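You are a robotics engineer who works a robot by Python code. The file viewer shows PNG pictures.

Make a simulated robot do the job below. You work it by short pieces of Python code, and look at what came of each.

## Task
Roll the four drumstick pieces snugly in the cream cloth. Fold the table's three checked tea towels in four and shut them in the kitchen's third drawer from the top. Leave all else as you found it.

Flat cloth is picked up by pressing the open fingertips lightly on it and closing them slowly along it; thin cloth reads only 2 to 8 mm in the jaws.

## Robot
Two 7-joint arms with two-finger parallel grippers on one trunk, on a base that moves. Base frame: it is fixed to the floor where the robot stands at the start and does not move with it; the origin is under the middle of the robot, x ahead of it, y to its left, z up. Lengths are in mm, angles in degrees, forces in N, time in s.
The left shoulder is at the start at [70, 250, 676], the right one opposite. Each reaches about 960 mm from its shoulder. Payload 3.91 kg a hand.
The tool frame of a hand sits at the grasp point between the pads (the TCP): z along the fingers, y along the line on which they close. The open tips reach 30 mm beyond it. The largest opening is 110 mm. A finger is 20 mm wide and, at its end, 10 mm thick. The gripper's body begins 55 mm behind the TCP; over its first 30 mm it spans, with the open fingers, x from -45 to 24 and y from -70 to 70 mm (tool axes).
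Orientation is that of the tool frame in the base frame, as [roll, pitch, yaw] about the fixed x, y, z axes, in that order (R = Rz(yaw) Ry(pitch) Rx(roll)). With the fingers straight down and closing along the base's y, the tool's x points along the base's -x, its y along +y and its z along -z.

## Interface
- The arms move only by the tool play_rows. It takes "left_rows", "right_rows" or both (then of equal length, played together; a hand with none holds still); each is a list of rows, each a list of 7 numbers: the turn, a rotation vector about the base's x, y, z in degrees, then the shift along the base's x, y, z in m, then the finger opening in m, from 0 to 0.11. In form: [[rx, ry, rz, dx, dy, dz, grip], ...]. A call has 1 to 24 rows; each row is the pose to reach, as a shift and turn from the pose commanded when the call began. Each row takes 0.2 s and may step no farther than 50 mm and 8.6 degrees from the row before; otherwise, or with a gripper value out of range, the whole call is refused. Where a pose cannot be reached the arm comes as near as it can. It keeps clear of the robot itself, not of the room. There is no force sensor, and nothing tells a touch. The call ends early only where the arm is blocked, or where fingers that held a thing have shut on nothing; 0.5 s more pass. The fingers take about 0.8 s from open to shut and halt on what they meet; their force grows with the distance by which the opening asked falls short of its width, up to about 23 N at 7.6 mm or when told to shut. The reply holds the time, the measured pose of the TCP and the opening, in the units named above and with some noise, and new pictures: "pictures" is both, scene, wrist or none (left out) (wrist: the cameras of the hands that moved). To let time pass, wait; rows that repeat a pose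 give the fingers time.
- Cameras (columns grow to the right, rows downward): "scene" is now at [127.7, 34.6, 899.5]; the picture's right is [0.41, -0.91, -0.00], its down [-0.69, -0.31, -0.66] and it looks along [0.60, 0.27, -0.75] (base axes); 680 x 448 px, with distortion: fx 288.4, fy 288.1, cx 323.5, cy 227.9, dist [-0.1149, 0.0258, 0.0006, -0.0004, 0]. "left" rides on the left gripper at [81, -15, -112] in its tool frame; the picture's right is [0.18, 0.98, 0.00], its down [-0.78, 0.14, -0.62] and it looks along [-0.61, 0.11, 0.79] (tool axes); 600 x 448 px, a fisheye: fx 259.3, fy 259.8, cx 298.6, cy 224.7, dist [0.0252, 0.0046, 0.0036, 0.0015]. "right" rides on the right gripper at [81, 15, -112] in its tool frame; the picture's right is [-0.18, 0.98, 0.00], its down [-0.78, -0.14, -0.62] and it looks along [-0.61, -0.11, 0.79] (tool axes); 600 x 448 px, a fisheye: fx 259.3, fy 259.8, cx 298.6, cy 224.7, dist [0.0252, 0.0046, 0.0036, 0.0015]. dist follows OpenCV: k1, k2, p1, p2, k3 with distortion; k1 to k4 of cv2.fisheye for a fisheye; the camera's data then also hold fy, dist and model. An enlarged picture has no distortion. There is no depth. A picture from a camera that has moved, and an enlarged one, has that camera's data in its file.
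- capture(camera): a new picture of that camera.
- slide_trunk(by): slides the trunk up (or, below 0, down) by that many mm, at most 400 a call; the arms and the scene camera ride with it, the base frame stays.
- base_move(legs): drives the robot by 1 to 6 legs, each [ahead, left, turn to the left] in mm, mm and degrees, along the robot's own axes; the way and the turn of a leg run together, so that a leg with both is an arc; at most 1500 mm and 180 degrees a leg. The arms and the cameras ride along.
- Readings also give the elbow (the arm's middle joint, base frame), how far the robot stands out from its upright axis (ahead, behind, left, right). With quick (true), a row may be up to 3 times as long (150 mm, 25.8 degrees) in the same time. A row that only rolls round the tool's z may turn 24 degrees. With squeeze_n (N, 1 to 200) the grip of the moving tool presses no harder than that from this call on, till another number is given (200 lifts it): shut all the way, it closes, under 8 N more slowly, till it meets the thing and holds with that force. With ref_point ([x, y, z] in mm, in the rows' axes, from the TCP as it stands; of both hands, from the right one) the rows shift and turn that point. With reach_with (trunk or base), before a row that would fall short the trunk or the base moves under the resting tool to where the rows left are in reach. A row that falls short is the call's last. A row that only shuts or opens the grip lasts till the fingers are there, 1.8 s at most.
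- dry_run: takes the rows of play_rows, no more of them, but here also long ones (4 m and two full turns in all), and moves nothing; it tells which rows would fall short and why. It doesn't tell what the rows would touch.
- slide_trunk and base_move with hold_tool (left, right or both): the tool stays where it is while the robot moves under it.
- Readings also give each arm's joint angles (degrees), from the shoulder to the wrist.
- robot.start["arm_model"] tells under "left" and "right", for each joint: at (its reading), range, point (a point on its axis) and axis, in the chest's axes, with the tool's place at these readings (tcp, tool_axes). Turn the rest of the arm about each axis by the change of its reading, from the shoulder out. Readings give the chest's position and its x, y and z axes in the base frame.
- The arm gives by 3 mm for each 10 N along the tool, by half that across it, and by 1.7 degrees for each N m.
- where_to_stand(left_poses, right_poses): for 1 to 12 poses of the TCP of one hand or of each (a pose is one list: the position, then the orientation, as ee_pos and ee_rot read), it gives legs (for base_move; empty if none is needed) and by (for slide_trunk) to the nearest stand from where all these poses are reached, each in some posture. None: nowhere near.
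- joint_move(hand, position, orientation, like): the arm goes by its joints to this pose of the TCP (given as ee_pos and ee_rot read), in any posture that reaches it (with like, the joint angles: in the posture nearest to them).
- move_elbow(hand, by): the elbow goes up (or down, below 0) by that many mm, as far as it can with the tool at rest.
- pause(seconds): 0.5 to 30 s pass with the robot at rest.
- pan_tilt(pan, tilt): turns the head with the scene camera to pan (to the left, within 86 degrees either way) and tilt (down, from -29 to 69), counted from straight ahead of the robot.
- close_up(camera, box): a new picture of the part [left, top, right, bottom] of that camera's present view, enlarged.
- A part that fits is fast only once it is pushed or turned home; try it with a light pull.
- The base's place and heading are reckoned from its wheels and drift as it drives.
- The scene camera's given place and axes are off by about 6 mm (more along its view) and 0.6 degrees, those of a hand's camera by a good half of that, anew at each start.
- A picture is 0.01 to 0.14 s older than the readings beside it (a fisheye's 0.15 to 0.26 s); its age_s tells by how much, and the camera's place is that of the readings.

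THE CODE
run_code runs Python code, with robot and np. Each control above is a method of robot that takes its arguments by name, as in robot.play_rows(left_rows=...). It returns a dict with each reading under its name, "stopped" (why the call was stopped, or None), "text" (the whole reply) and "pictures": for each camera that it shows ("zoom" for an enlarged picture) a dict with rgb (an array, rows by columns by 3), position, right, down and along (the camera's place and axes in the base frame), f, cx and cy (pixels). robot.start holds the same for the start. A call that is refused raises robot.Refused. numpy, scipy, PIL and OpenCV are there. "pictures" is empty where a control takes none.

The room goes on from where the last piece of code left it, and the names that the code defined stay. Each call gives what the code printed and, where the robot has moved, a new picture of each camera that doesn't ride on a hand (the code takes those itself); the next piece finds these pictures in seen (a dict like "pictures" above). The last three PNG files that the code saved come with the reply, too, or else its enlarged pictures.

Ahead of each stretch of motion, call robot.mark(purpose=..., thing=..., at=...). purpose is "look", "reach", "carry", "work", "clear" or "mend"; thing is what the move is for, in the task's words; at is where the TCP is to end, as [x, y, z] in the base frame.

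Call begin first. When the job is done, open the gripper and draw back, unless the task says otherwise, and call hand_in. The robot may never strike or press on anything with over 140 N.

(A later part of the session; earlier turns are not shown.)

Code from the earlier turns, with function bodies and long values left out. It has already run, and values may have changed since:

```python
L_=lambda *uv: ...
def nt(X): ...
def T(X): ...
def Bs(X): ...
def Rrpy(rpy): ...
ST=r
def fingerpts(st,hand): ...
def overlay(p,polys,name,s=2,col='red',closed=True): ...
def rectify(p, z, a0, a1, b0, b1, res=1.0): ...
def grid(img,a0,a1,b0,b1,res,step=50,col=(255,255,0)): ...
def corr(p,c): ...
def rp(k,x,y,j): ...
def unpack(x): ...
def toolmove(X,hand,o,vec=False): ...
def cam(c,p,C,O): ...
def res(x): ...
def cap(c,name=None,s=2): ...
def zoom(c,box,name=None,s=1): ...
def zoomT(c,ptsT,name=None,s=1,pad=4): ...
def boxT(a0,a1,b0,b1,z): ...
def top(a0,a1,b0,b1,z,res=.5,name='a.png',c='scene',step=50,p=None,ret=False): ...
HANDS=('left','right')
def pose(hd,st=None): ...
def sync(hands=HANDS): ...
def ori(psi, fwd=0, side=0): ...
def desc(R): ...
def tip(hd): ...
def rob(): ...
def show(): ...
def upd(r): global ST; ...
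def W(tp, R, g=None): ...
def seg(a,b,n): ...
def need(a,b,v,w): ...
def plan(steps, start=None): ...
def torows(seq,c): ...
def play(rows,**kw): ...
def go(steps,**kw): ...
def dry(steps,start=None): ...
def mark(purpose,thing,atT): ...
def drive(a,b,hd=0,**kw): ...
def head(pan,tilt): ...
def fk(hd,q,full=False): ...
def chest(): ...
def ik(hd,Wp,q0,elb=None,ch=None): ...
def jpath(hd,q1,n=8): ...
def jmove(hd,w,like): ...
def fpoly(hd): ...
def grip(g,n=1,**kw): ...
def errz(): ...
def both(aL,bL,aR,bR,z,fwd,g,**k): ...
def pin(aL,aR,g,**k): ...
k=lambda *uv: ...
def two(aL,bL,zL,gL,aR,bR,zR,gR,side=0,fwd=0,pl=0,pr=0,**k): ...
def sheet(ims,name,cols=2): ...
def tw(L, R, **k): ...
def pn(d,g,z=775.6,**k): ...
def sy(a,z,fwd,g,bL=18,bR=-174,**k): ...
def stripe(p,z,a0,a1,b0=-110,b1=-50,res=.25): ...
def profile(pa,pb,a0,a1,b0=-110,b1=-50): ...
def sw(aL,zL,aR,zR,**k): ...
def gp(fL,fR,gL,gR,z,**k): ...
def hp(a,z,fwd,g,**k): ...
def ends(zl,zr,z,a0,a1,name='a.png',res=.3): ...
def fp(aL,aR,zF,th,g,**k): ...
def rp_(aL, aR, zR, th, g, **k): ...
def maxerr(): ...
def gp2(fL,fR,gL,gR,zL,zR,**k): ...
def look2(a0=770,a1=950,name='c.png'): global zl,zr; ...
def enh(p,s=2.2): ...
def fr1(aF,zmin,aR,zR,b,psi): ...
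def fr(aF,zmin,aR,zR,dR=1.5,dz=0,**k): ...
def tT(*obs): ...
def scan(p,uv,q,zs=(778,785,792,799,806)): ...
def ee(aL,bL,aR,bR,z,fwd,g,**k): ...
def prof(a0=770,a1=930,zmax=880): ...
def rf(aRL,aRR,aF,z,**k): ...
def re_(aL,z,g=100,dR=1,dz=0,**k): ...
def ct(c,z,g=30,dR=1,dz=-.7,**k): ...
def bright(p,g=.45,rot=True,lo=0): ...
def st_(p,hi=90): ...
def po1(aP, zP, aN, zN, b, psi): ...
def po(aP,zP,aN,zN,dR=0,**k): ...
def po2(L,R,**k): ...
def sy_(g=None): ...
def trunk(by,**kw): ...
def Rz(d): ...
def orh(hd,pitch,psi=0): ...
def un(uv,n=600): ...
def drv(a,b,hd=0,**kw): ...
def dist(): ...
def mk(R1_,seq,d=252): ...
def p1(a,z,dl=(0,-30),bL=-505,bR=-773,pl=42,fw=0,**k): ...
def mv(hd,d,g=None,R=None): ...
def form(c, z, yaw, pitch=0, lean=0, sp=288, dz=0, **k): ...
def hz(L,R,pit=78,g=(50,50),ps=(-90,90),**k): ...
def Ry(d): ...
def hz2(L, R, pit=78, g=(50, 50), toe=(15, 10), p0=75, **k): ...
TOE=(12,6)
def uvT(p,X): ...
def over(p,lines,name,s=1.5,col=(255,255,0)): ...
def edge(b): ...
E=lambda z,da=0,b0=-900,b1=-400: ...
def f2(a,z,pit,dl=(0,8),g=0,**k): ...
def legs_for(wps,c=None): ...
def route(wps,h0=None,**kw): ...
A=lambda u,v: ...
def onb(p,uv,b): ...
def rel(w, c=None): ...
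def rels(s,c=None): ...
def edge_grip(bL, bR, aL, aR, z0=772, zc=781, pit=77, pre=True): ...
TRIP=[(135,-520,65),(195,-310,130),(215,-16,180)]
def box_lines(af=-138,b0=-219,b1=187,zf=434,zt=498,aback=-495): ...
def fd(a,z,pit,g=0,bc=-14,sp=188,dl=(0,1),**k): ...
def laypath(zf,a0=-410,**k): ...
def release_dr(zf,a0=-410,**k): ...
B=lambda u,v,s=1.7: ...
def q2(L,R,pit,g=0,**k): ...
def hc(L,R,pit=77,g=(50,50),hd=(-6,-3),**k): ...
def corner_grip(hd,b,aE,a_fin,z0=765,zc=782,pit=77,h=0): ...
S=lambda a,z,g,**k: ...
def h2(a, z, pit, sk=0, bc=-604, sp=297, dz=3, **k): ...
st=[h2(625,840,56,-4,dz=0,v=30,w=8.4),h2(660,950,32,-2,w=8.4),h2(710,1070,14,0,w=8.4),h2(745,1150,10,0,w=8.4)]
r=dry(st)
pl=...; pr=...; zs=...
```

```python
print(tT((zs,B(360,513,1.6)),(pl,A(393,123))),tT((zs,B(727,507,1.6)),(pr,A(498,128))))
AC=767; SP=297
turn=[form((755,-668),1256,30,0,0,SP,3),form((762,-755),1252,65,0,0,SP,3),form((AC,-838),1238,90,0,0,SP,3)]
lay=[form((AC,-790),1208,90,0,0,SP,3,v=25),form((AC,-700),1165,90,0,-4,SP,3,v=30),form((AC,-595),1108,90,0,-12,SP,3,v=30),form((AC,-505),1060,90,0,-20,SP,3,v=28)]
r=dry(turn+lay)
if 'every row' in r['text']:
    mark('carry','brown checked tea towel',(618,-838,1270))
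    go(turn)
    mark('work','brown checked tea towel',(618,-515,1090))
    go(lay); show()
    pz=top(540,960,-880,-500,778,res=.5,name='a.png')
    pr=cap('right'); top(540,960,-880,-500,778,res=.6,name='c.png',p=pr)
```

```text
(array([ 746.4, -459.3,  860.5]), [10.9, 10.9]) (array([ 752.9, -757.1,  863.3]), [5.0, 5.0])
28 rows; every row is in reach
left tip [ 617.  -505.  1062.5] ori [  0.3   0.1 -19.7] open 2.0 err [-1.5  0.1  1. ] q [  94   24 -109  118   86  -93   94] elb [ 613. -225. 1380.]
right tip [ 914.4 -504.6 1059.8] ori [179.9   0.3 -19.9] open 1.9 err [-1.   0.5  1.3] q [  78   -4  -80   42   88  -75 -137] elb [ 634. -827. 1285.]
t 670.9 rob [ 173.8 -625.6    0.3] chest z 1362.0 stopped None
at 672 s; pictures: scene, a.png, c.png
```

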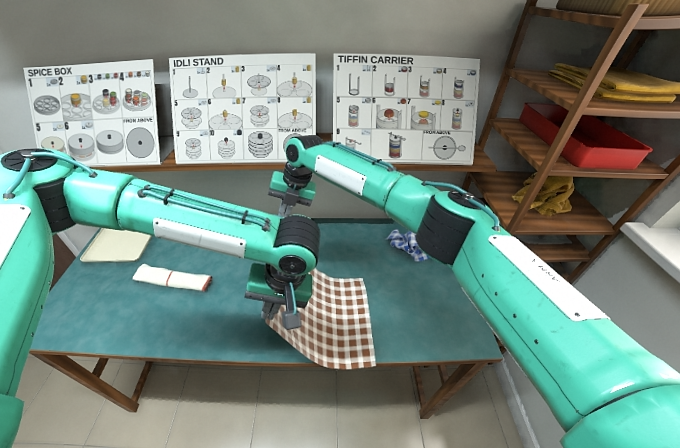

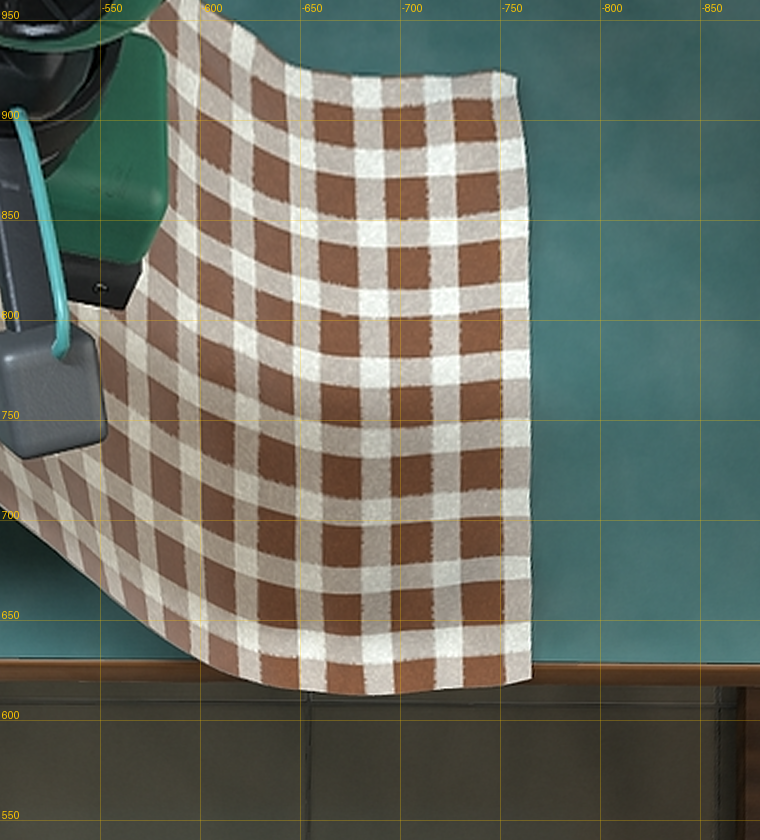

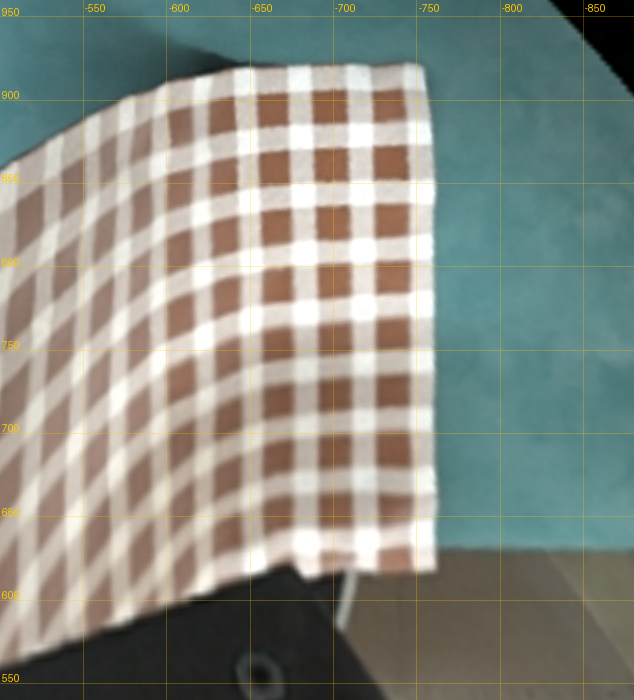

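```python
z1=zoomT('scene',boxT(850,950,-800,-680,778),'a.png')
z2=zoomT('scene',boxT(590,690,-800,-680,778),'b.png')
z3=zoomT('left',boxT(590,940,-800,-650,778),'c.png',1.3)
```

```text
at 672 s; pictures: a.png, b.png, c.png
```

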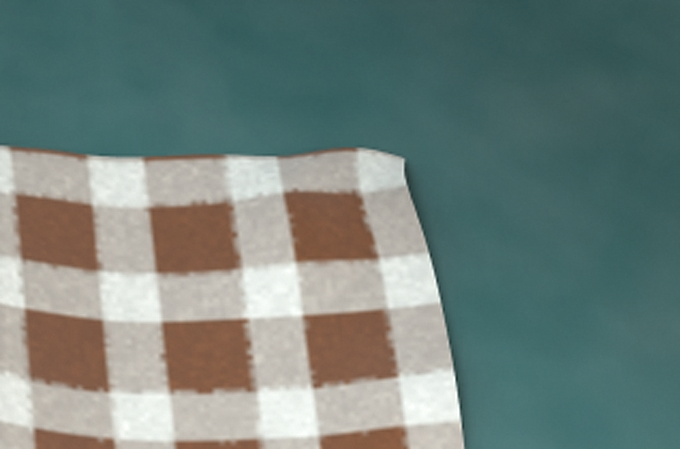

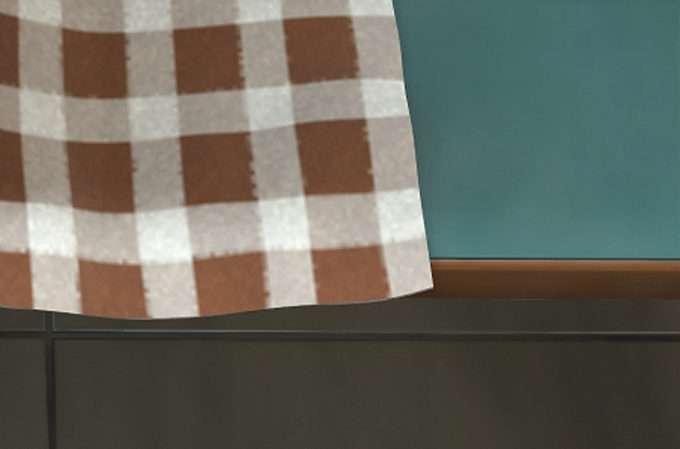

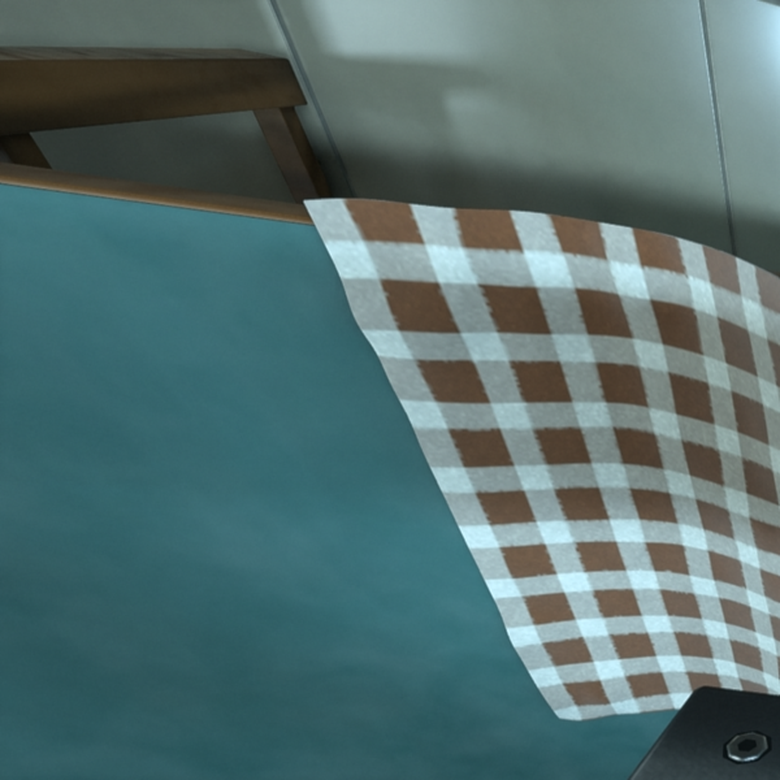

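```python
mark('work','brown checked tea towel',(619,-760,820))
trunk(-130)
RL=Rz(91)@ori(-90,-27,0); RR=Rz(91)@ori(90,-38,0)
bH=-762
back=[form((765,bH+205),932,90,0,-20,SP,1,v=30),form((766,bH+145),915,90.5,0,-24,SP,0,v=30),form((767,bH+72),862,91,0,-30,SP,0,v=30),
      dict(left=W((619,-735,807),RL,0),right=W((916,-729,807),RR,0),v=22),dict(left=W((619,-745,793),RL,0),right=W((916,-739,793),RR,0),v=12)]
r=dry(back)
if 'every row' in r['text']:
    go(back); show()
    pl=cap('left','l.png',1.5); pr=cap('right','r.png',1.5)
    pz=top(540,960,-860,-480,780,res=.5,name='a.png')
```

```text
15 rows; every row is in reach
left tip [ 619.  -745.5  792.8] ori [  1.1   0.8 -27.2] open 2.0 err [ 0.2 -0.5 -0.2] q [  77  -16 -114   72   85  -94   93] elb [ 609. -504. 1136.]
right tip [ 915.9 -739.1  793.3] ori [181.3   0.9 -38.2] open 1.9 err [-0.  -0.2  0.3] q [  60   21  -67   48  100  -68 -169] elb [  575. -1001.  1048.]
t 678.1 rob [ 173.9 -625.5    0.3] chest z 1231.9 stopped None
at 678 s; pictures: scene, l.png, r.png, a.png
```

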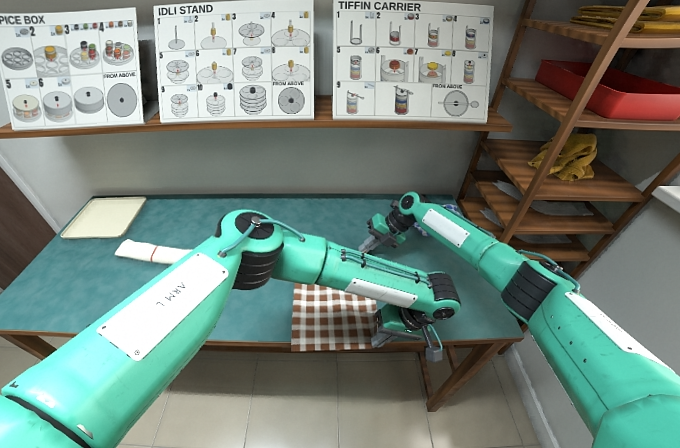

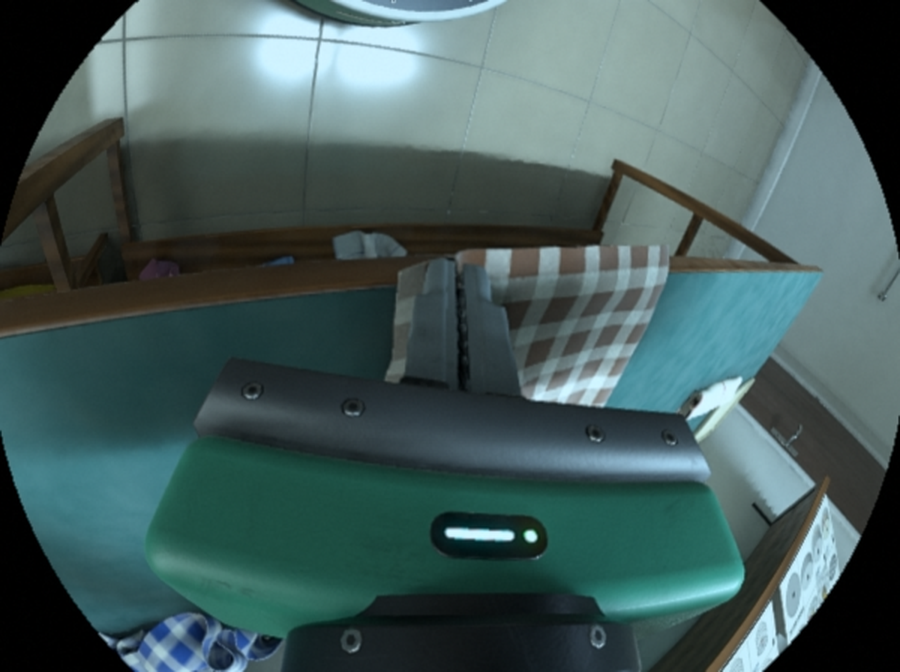

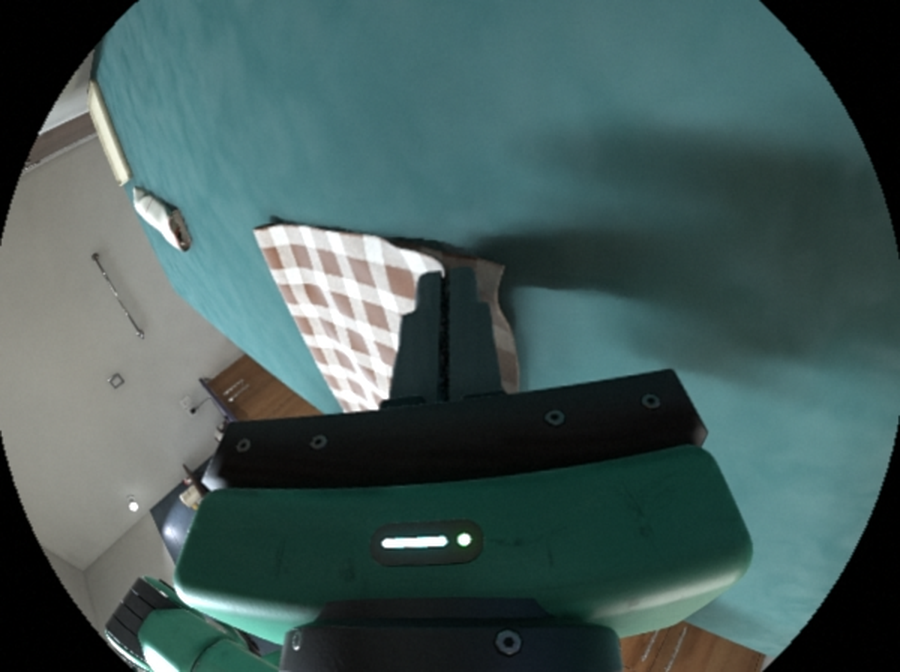

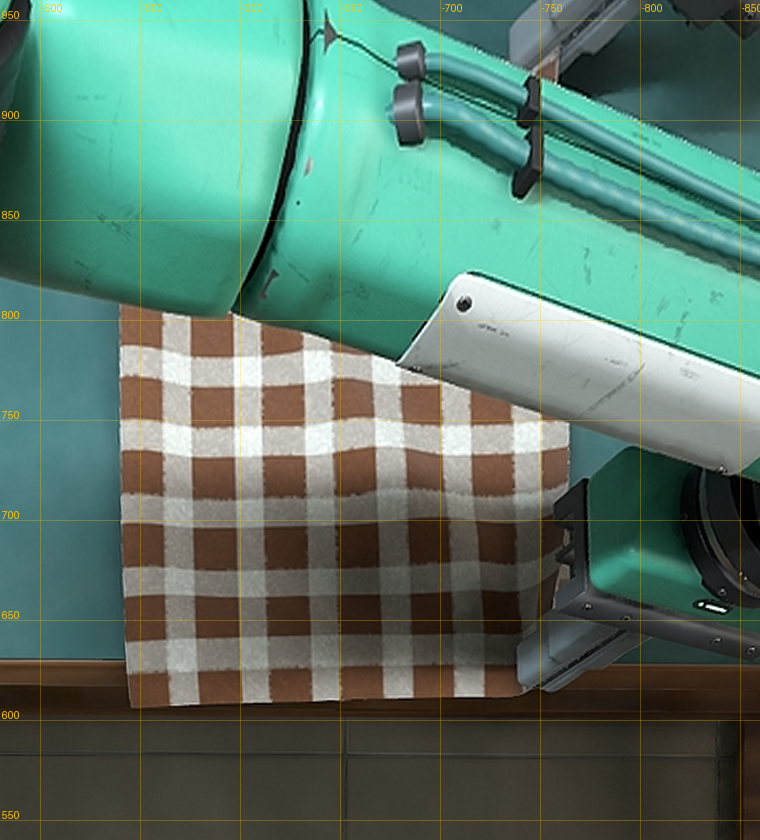

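```python
mark('clear','brown checked tea towel',(590,-780,905))
out=[dict(left=W((618,-766,812),Rz(90)@ori(-90,-22,0),22),right=W((915,-768,808),Rz(89)@ori(90,-30,0),22),v=16),
     dict(left=W((592,-772,872),Rz(80)@ori(-90,-8,0),30),right=W((890,-795,878),Rz(78)@ori(90,-15,0),30),v=30)]
ap=[hz((580,-690,872),(770,-790,892),(22,18),40,(-45,140),w=8.4),hz((580,-595,835),(635,-755,855),(50,48),48,(-82,108),w=8.4),hz2((586,-555,778),(586,-738,781),77,48,TOE,w=8.4)]
r=dry(out+ap)
if 'every row' in r['text']:
    grip(dict(left=16,right=16)); print(ST['left_opening'],ST['right_opening'])
    if min(ST['left_opening'],ST['right_opening'])>10:
        go(out)
        mark('reach','brown checked tea towel',(557,-549,785))
        go(ap); show()
        pz=top(540,960,-860,-480,780,res=.5,name='a.png')
        zl=zoom('left',[230,20,400,260]); zr=zoom('right',[210,20,380,260])
        over(zl,[E(777,-1.5,-900,-300),E(753,-1.5,-900,-300)],'l.png',1.3); over(zr,[E(777,-1.5),E(753,-1.5)],'r.png',1.3)
```

```text
20 rows; every row is in reach
15.9 15.9
left tip [ 586.2 -555.1  777.8] ori [266.7 -76.6  11.5] open 47.0 err [ 0.2 -0.2 -0.2] q [  63   13 -146  115  -30 -110   42] elb [ 585. -294. 1042.]
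right tip [ 585.9 -738.1  781.1] ori [ 91.6 -76.8  -5.4] open 46.9 err [-0.1  0.1  0.1] q [  29   39 -103  117  -57  -86   14] elb [  396. -1110.   947.]
t 685.3 rob [ 173.9 -625.5    0.3] chest z 1232.1 stopped None
at 685 s; pictures: scene, a.png, l.png, r.png
```

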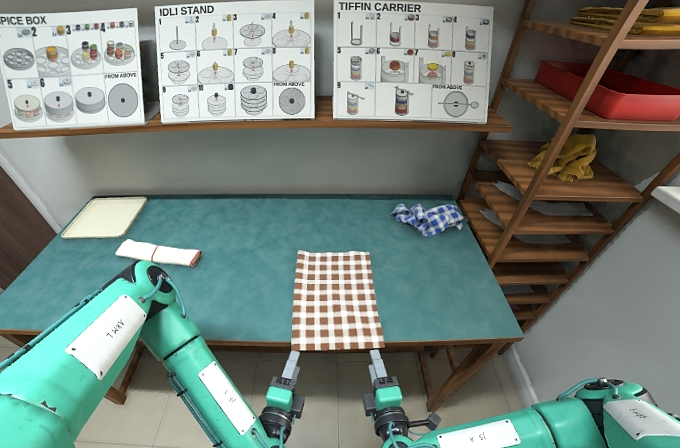

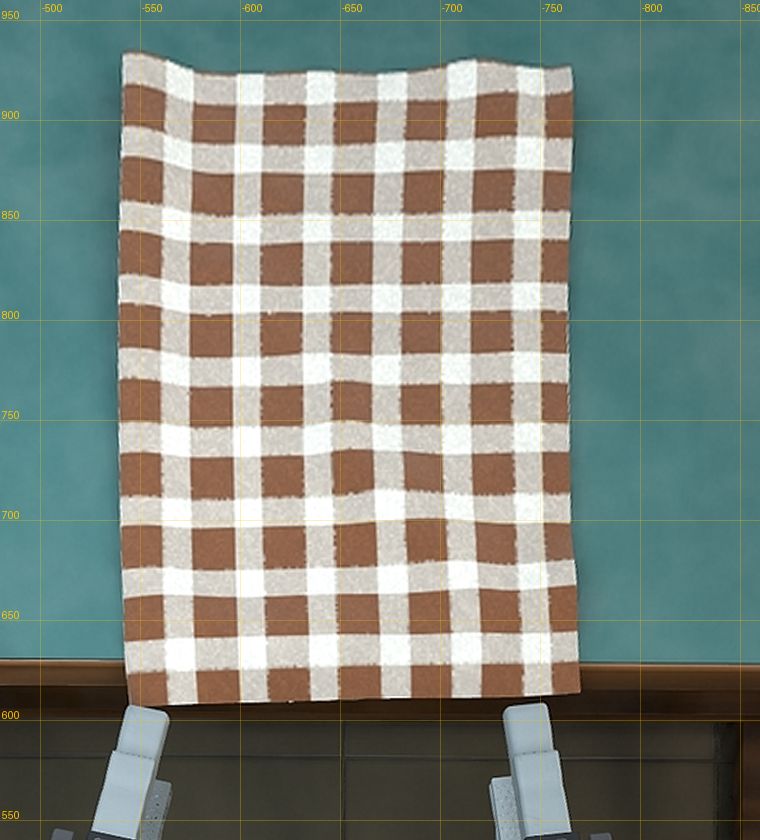

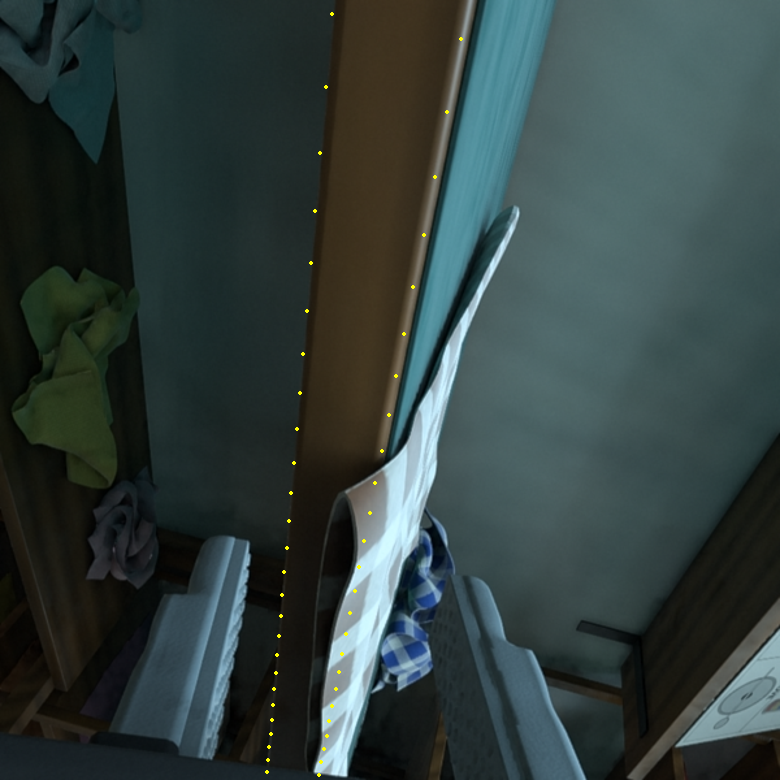

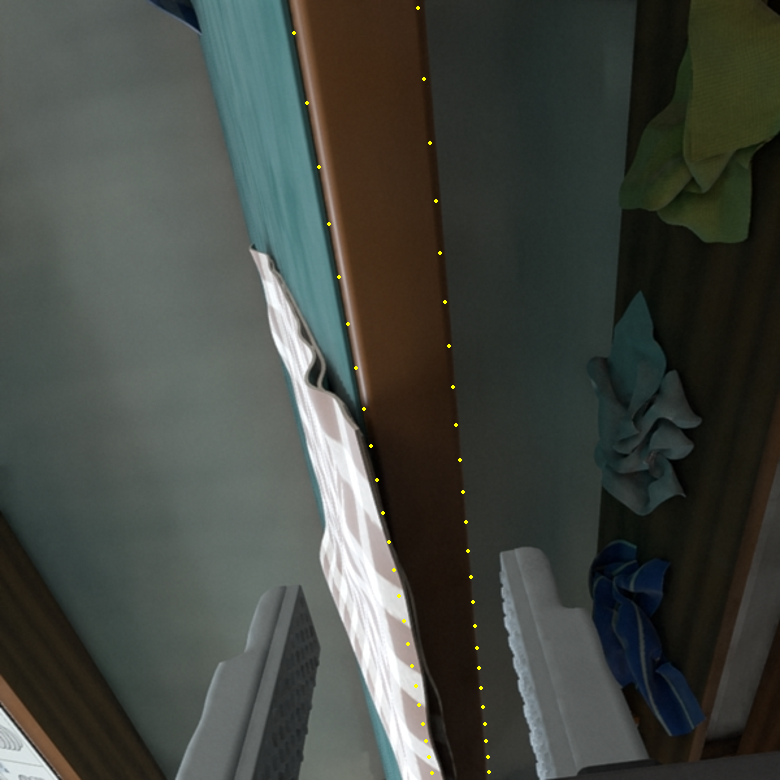

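```python
def one(hd,s): return {k:v for k,v in s.items() if k==hd or k not in HANDS}
S=lambda a,b,z,g,**k: hz2((a,b,z),(a,b,z),77,g,TOE,**k)
st=[one('left',S(629.5,-562,778,42,v=22)),one('left',S(628,-562,788,30,n=2)),one('left',S(627,-562,786,16,n=2)),one('left',S(626.5,-562,783,0,n=3))]
r=dry(st)
if 'every row' in r['text']:
    mark('reach','brown checked tea towel',(598,-556,790))
    go(st); print(ST['left_opening'])
    if 2<ST['left_opening']<5:
        mark('work','brown checked tea towel',(586,-550,790))
        go([dict(left=mv('left',(-12,6,0)),v=8)]); show()
    zl=zoom('left',[230,100,400,280],'l.png')
    pz=top(560,760,-820,-500,780,res=.35,name='a.png')
```

```text
10 rows; every row is in reach
2.8
left tip [ 615.3 -556.2  782.5] ori [266.8 -76.7  11.4] open 2.8 err [ 0.8 -0.2 -0.6] q [  50   29 -123  114  -45  -92   23] elb [ 507. -194.  991.]
right tip [ 586.1 -738.   781.2] ori [ 91.6 -76.8  -5.4] open 46.9 err [0.1 0.2 0.2] q [  29   39 -103  117  -57  -86   14] elb [  396. -1110.   947.]
t 688.7 rob [ 174.  -625.5    0.3] chest z 1231.7 stopped None
at 689 s; pictures: scene, l.png, a.png
```

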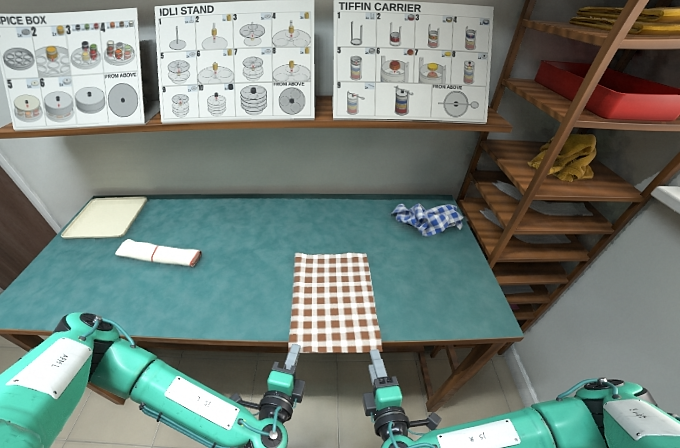

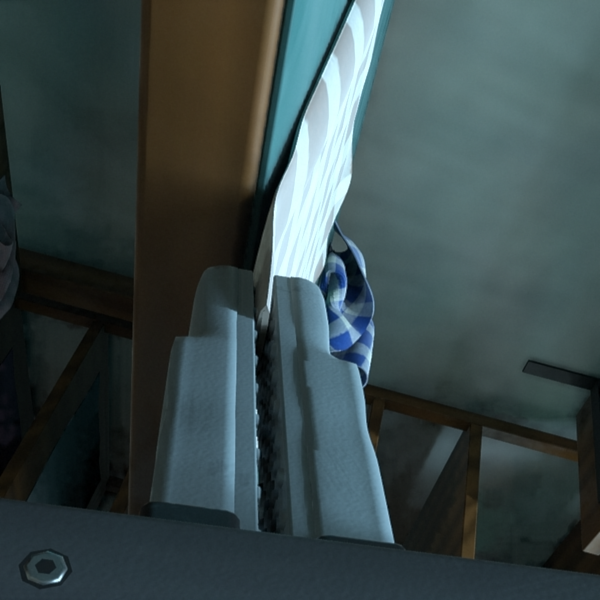

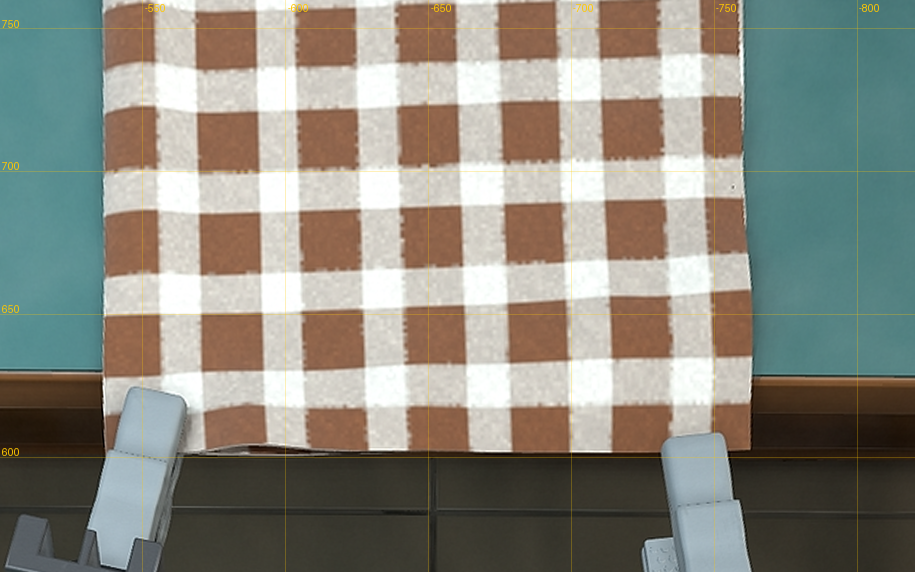

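```python
st=[one('right',S(600,-744,774,48,v=22)),one('right',S(628,-744,773,48,v=18)),one('right',S(625,-744,792,34,n=3)),one('right',S(622,-744,789,18,n=2)),one('right',S(621,-744,783,0,n=3))]
r=dry(st)
if 'every row' in r['text']:
    mark('reach','brown checked tea towel',(592,-747,790))
    go(st); show()
    zr=zoom('right',[210,100,380,280],'r.png')
    pz=top(560,760,-820,-500,780,res=.35,name='a.png')
```

```text
11 rows; every row is in reach
left tip [ 615.1 -556.1  782.5] ori [266.8 -76.7  11.4] open 2.8 err [ 0.6 -0.2 -0.6] q [  50   29 -123  114  -45  -92   23] elb [ 507. -194.  991.]
right tip [ 620.9 -744.2  783.7] ori [ 91.5 -77.   -5.5] open 2.8 err [-0.1  0.   0.6] q [  32   40 -101  116  -54  -83   15] elb [  407. -1114.   957.]
t 691.3 rob [ 173.9 -625.5    0.3] chest z 1231.7 stopped None
at 691 s; pictures: scene, r.png, a.png
```

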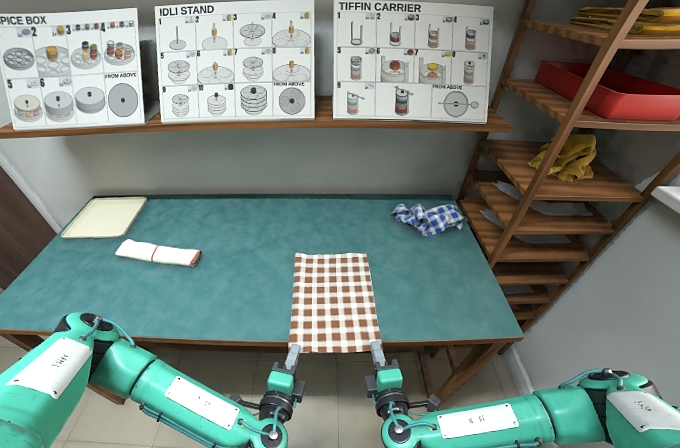

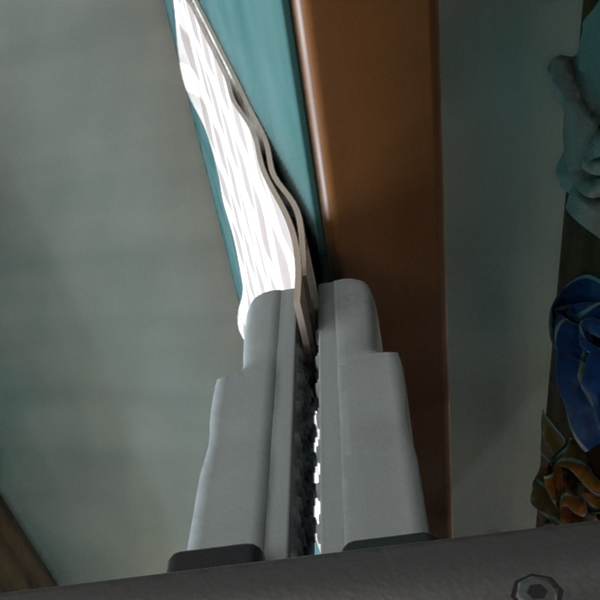

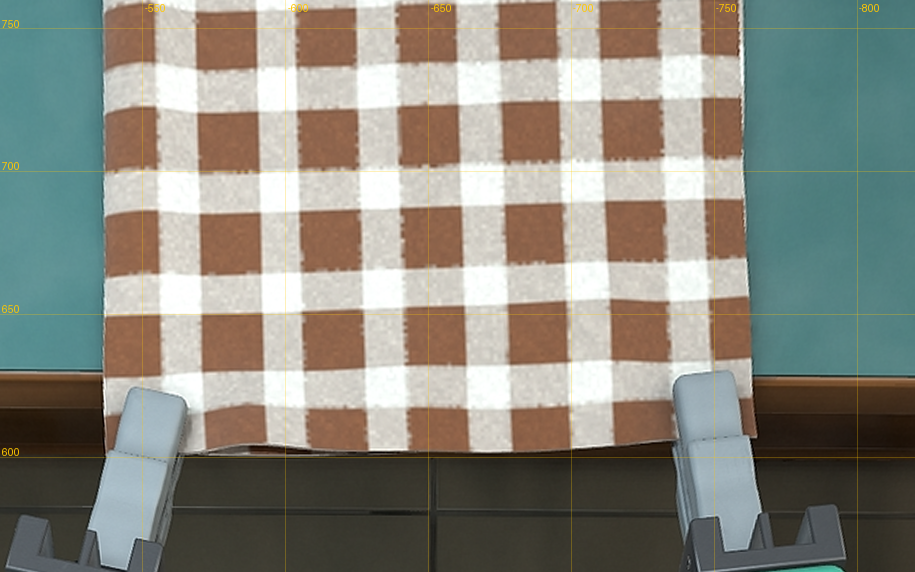

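```python
BL,BR=-555.5,-744.5
def f3(a,z,pit,dl=(0,0),g=0,**k): return hz2((a+dl[0],BL,z+dl[1]),(a,BR,z),pit,g,TOE,**k)
lift=[f3(630,838,56,(-3,0),v=30,w=8.4),f3(634,935,30,w=8.4),f3(612,1035,10,w=8.4),f3(597,1092,6,v=25),f3(596,1072,6,v=20),f3(606,1057,6,v=15)]
dr=[f3(648,1055,8,v=22),f3(689,1051,10,v=22),f3(746,1022,15,v=25),f3(782,976,20,v=25),f3(798,931,24,v=25)]
r=dry(lift+dr)
if 'every row' in r['text']:
    mark('work','brown checked tea towel',(786,-550,958))
    go(lift+dr); show()
    pz=top(540,860,-820,-480,779,res=.4,name='a.png')
```

```text
29 rows; every row is in reach
left tip [ 798.3 -555.3  930.7] ori [266.5 -23.7  11.5] open 2.8 err [ 0.3  0.1 -0.3] q [ 78  34 -90 106  58 -68 -19] elb [ 576. -166. 1159.]
right tip [ 798.6 -744.4  930.7] ori [ 91.8 -23.8  -5.6] open 2.8 err [ 0.6  0.2 -0.3] q [ 72  38 -83 108  55 -77 -22] elb [  556. -1106.  1134.]
t 697.9 rob [ 174.  -625.5    0.3] chest z 1231.1 stopped None
at 698 s; pictures: scene, a.png
```

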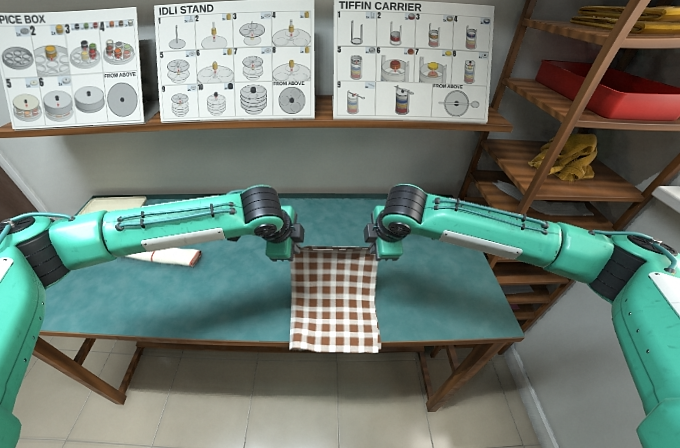

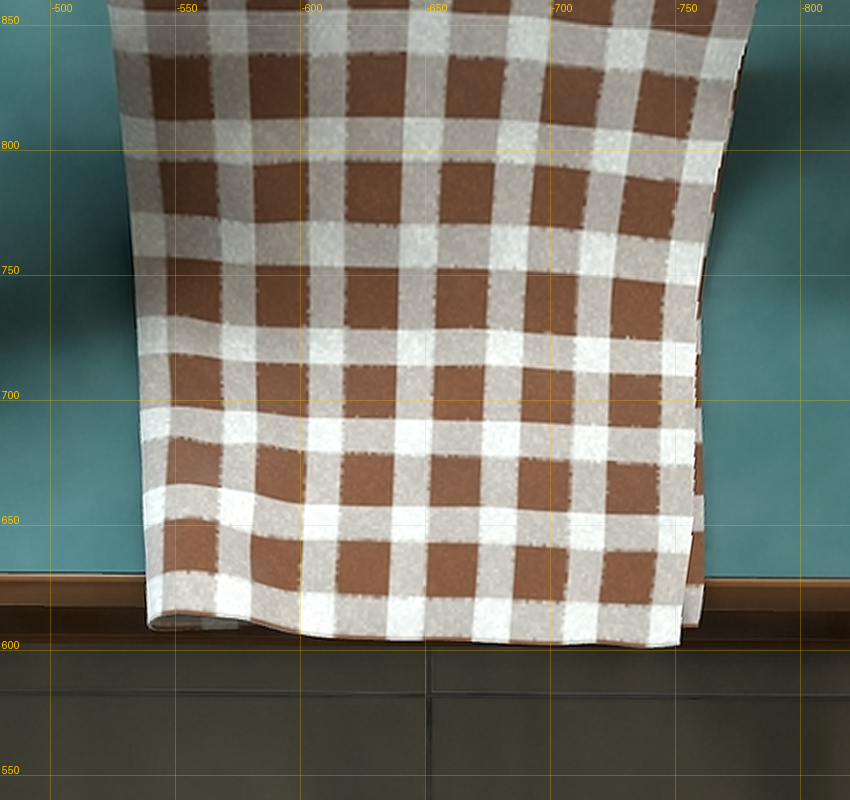

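```python
BL,BR=-556.5,-744.5
fb=[f3(789,893,30,v=25),f3(742,884,40,v=25),f3(692,854,50,v=25),f3(648,818,58,v=22),f3(619,794,63,(1,0),v=15)]
out=[f3(588,793,70,g=22,v=16),f3(584,775,77,g=50,v=16)]
r=dry(fb+out)
if 'every row' in r['text']:
    mark('work','brown checked tea towel',(592,-550,808))
    go(fb)
    mark('clear','brown checked tea towel',(555,-550,782))
    grip(dict(left=14,right=14)); print(ST['left_opening'],ST['right_opening'])
    if min(ST['left_opening'],ST['right_opening'])>10: go(out); show()
    zl=zoom('left',[230,20,400,260]); zr=zoom('right',[210,20,380,260])
    over(zl,[E(777,-1.5,-900,-300),E(753,-1.5,-900,-300)],'l.png',1.3); over(zr,[E(777,-1.5),E(753,-1.5)],'r.png',1.3)
    pz=top(540,860,-820,-480,781,res=.4,name='a.png')
```

```text
19 rows; every row is in reach
13.8 13.8
left tip [ 583.5 -557.5  775.3] ori [266.8 -76.7  11.5] open 49.9 err [-0.5 -1.   0.2] q [  40   32 -117  115  -52  -90   18] elb [ 462. -180.  959.]
right tip [ 583.8 -744.6  775.1] ori [ 91.7 -76.8  -5.5] open 49.8 err [-0.2  0.   0.1] q [  34   39 -110  117  -55  -90   18] elb [  418. -1109.   958.]
t 704.5 rob [ 174.  -625.5    0.3] chest z 1231.3 stopped None
at 704 s; pictures: scene, l.png, r.png, a.png
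```

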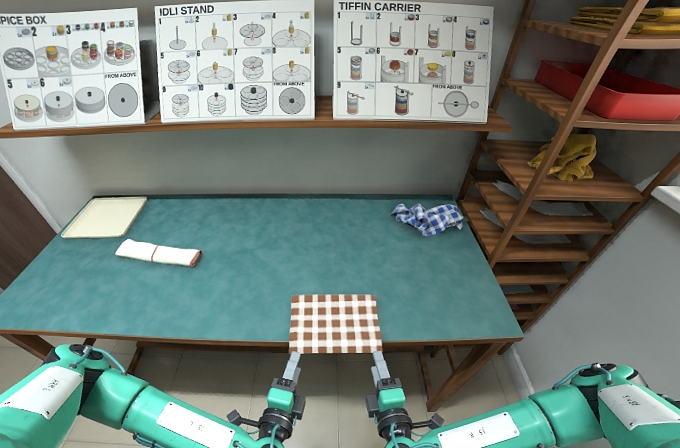

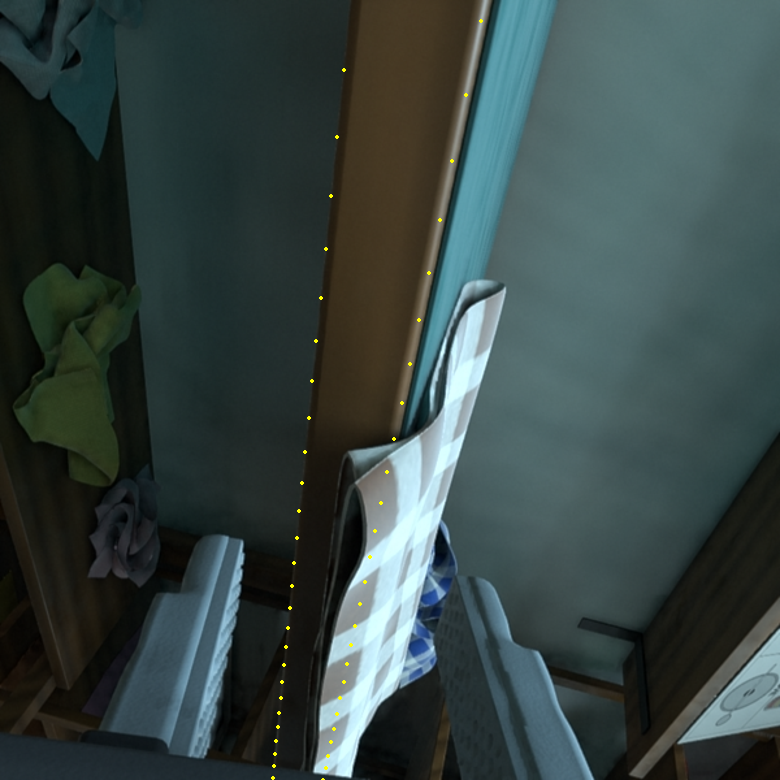

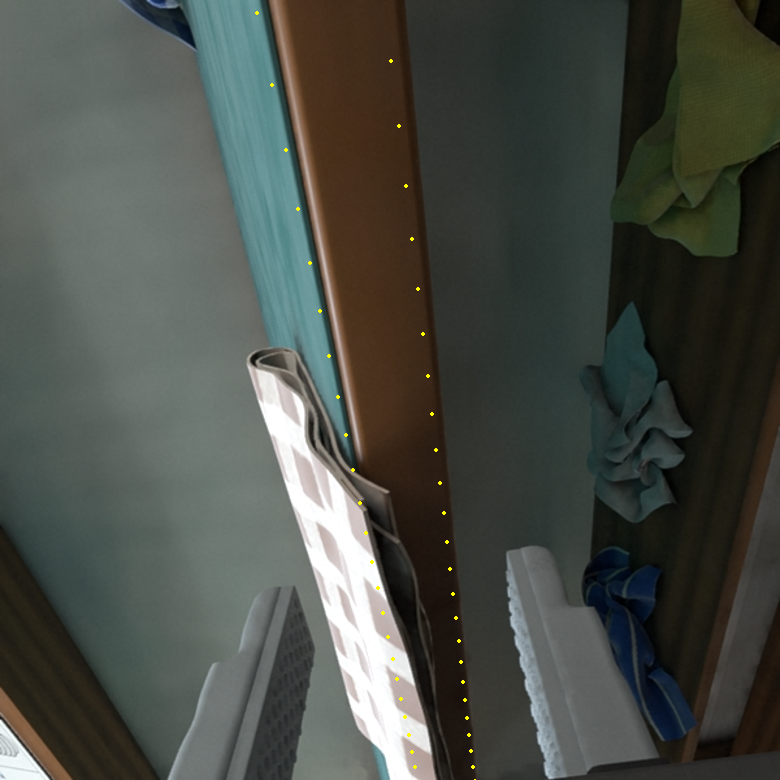

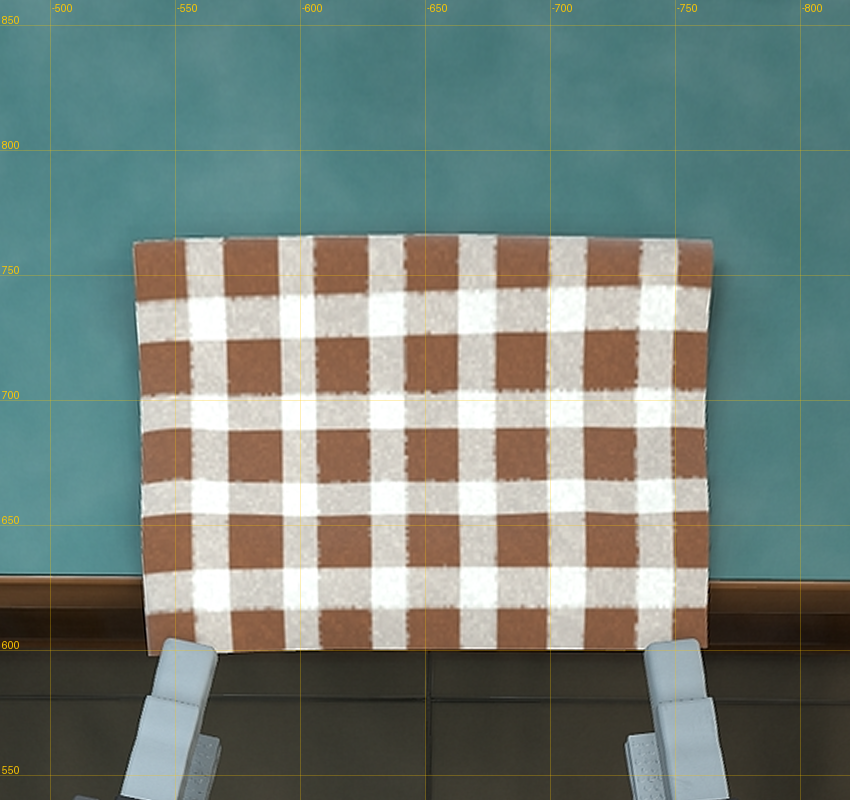

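```python
def edge_grip(bL,bR,aL,aR,z0=773,zc=785,pit=77):
    S=lambda da,z,g,**k: hz2((aL+da,bL,z),(aR+da,bR,z-1),pit,g,TOE,**k)
    return [S(1.2,z0,52,v=24),S(0,z0+11,46,n=2),S(-2.5,z0+23,32,n=2),S(-4,zc+5,18,n=2),S(-4.5,zc,0,n=3)]
st=edge_grip(-556,-742,630,629)
r=dry(st)
if 'every row' in r['text']:
    mark('reach','brown checked tea towel',(597,-550,792))
    go(st); show()
    zl=zoom('left',[230,100,400,280],'l.png'); zr=zoom('right',[210,100,380,280],'r.png')
    pz=top(540,800,-800,-500,781,res=.4,name='a.png')
```

```text
11 rows; every row is in reach
left tip [ 625.2 -556.8  784.9] ori [266.6 -76.6  11.4] open 5.2 err [-0.3 -0.9 -0.1] q [  44   32 -114  114  -48  -86   18] elb [ 477. -176.  975.]
right tip [ 624.2 -742.4  785.1] ori [ 91.6 -76.9  -5.5] open 4.5 err [-0.3 -0.2  1. ] q [  37   39 -107  116  -51  -86   18] elb [  434. -1108.   969.]
t 707.2 rob [ 173.9 -625.5    0.3] chest z 1231.8 stopped None
at 707 s; pictures: scene, l.png, r.png, a.png
```

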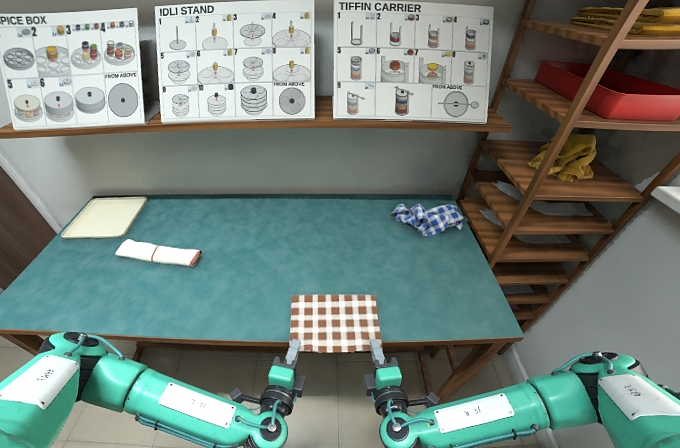

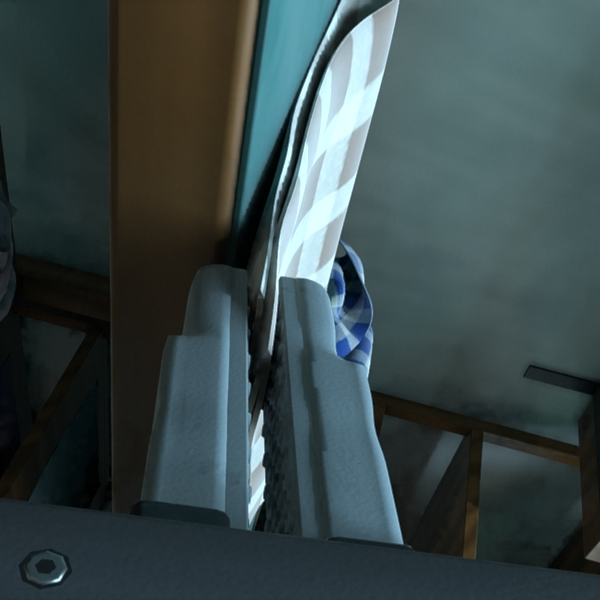

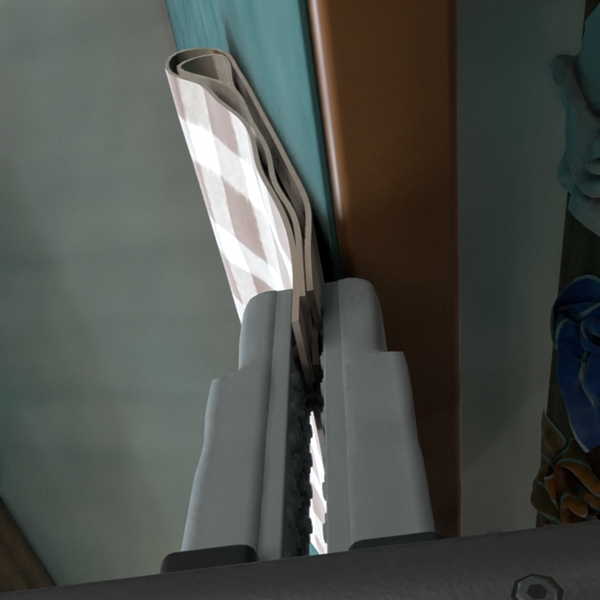

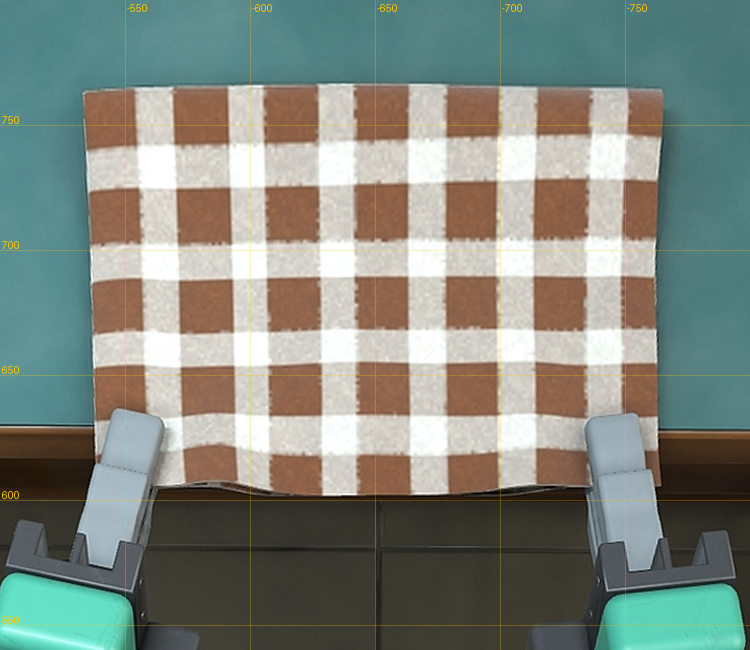

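```python
def f4(a,z,pit,bc,sp=186.5,g=0,**k): return hz2((a,bc+sp/2,z),(a,bc-sp/2,z),pit,g,TOE,**k)
lift=[f4(632,830,62,-649,v=25,w=8.4),f4(650,890,45,-642,w=8.4),f4(660,937,35,-627,w=8.4)]
r=dry(lift)
if 'every row' in r['text']:
    mark('carry','brown checked tea towel',(-245,-108,650))
    go(lift); show()
    if min(ST['left_opening'],ST['right_opening'])>3.5:
        route(TRIP,h0=0); show()
        if not ST['stopped']: trunk(-310); show()
        p=cap('scene'); pl=cap('left'); pr=cap('right')
        BLn=box_lines(-135,-216,188,439,503)
        over(pl,BLn,'l.png',1.6,(255,0,0)); over(pr,BLn,'r.png',1.6,(255,0,0)); over(p,BLn,'s.png',2,(255,0,0))
```

```text
8 rows; every row is in reach
left tip [ 661.2 -533.6  935.5] ori [266.6 -34.9  11.6] open 5.2 err [ 1.1  0.2 -1.6] q [ 69  42 -91 135  33 -80  -2] elb [ 531. -119. 1119.]
right tip [ 660.6 -720.6  936.8] ori [ 91.9 -35.2  -5.7] open 4.4 err [ 0.5 -0.3 -0.3] q [ 61  39 -83 134  31 -92  -4] elb [  528. -1111.  1079.]
t 710.0 rob [ 173.9 -625.5    0.3] chest z 1231.1 stopped None
left tip [-242.9  -78.7  935.8] ori [ 83.6  34.2 -13.8] open 5.2 err [0. 0. 0.] q [ 69  42 -91 135  33 -80  -2] elb [-140. -500. 1119.]
right tip [-230.6  107.5  936.7] ori [268.9  35.3   3.6] open 4.4 err [0. 0. 0.] q [ 61  39 -83 134  31 -92  -4] elb [ -73.  489. 1078.]
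t 718.4 rob [248.9 -19.1 176.4] chest z 1231.1 stopped None
left tip [-242.7  -77.8  626.8] ori [ 83.5  34.3 -13.7] open 5.2 err [0. 0. 0.] q [ 69  42 -90 135  33 -80  -2] elb [-140. -500.  809.]
right tip [-230.3  108.2  627.3] ori [268.8  35.3   3.7] open 4.4 err [0. 0. 0.] q [ 61  39 -82 134  31 -92  -4] elb [-74. 490. 768.]
t 722.8 rob [249.  -19.  176.4] chest z 920.8 stopped None
at 723 s; pictures: scene, l.png, r.png, s.png
```

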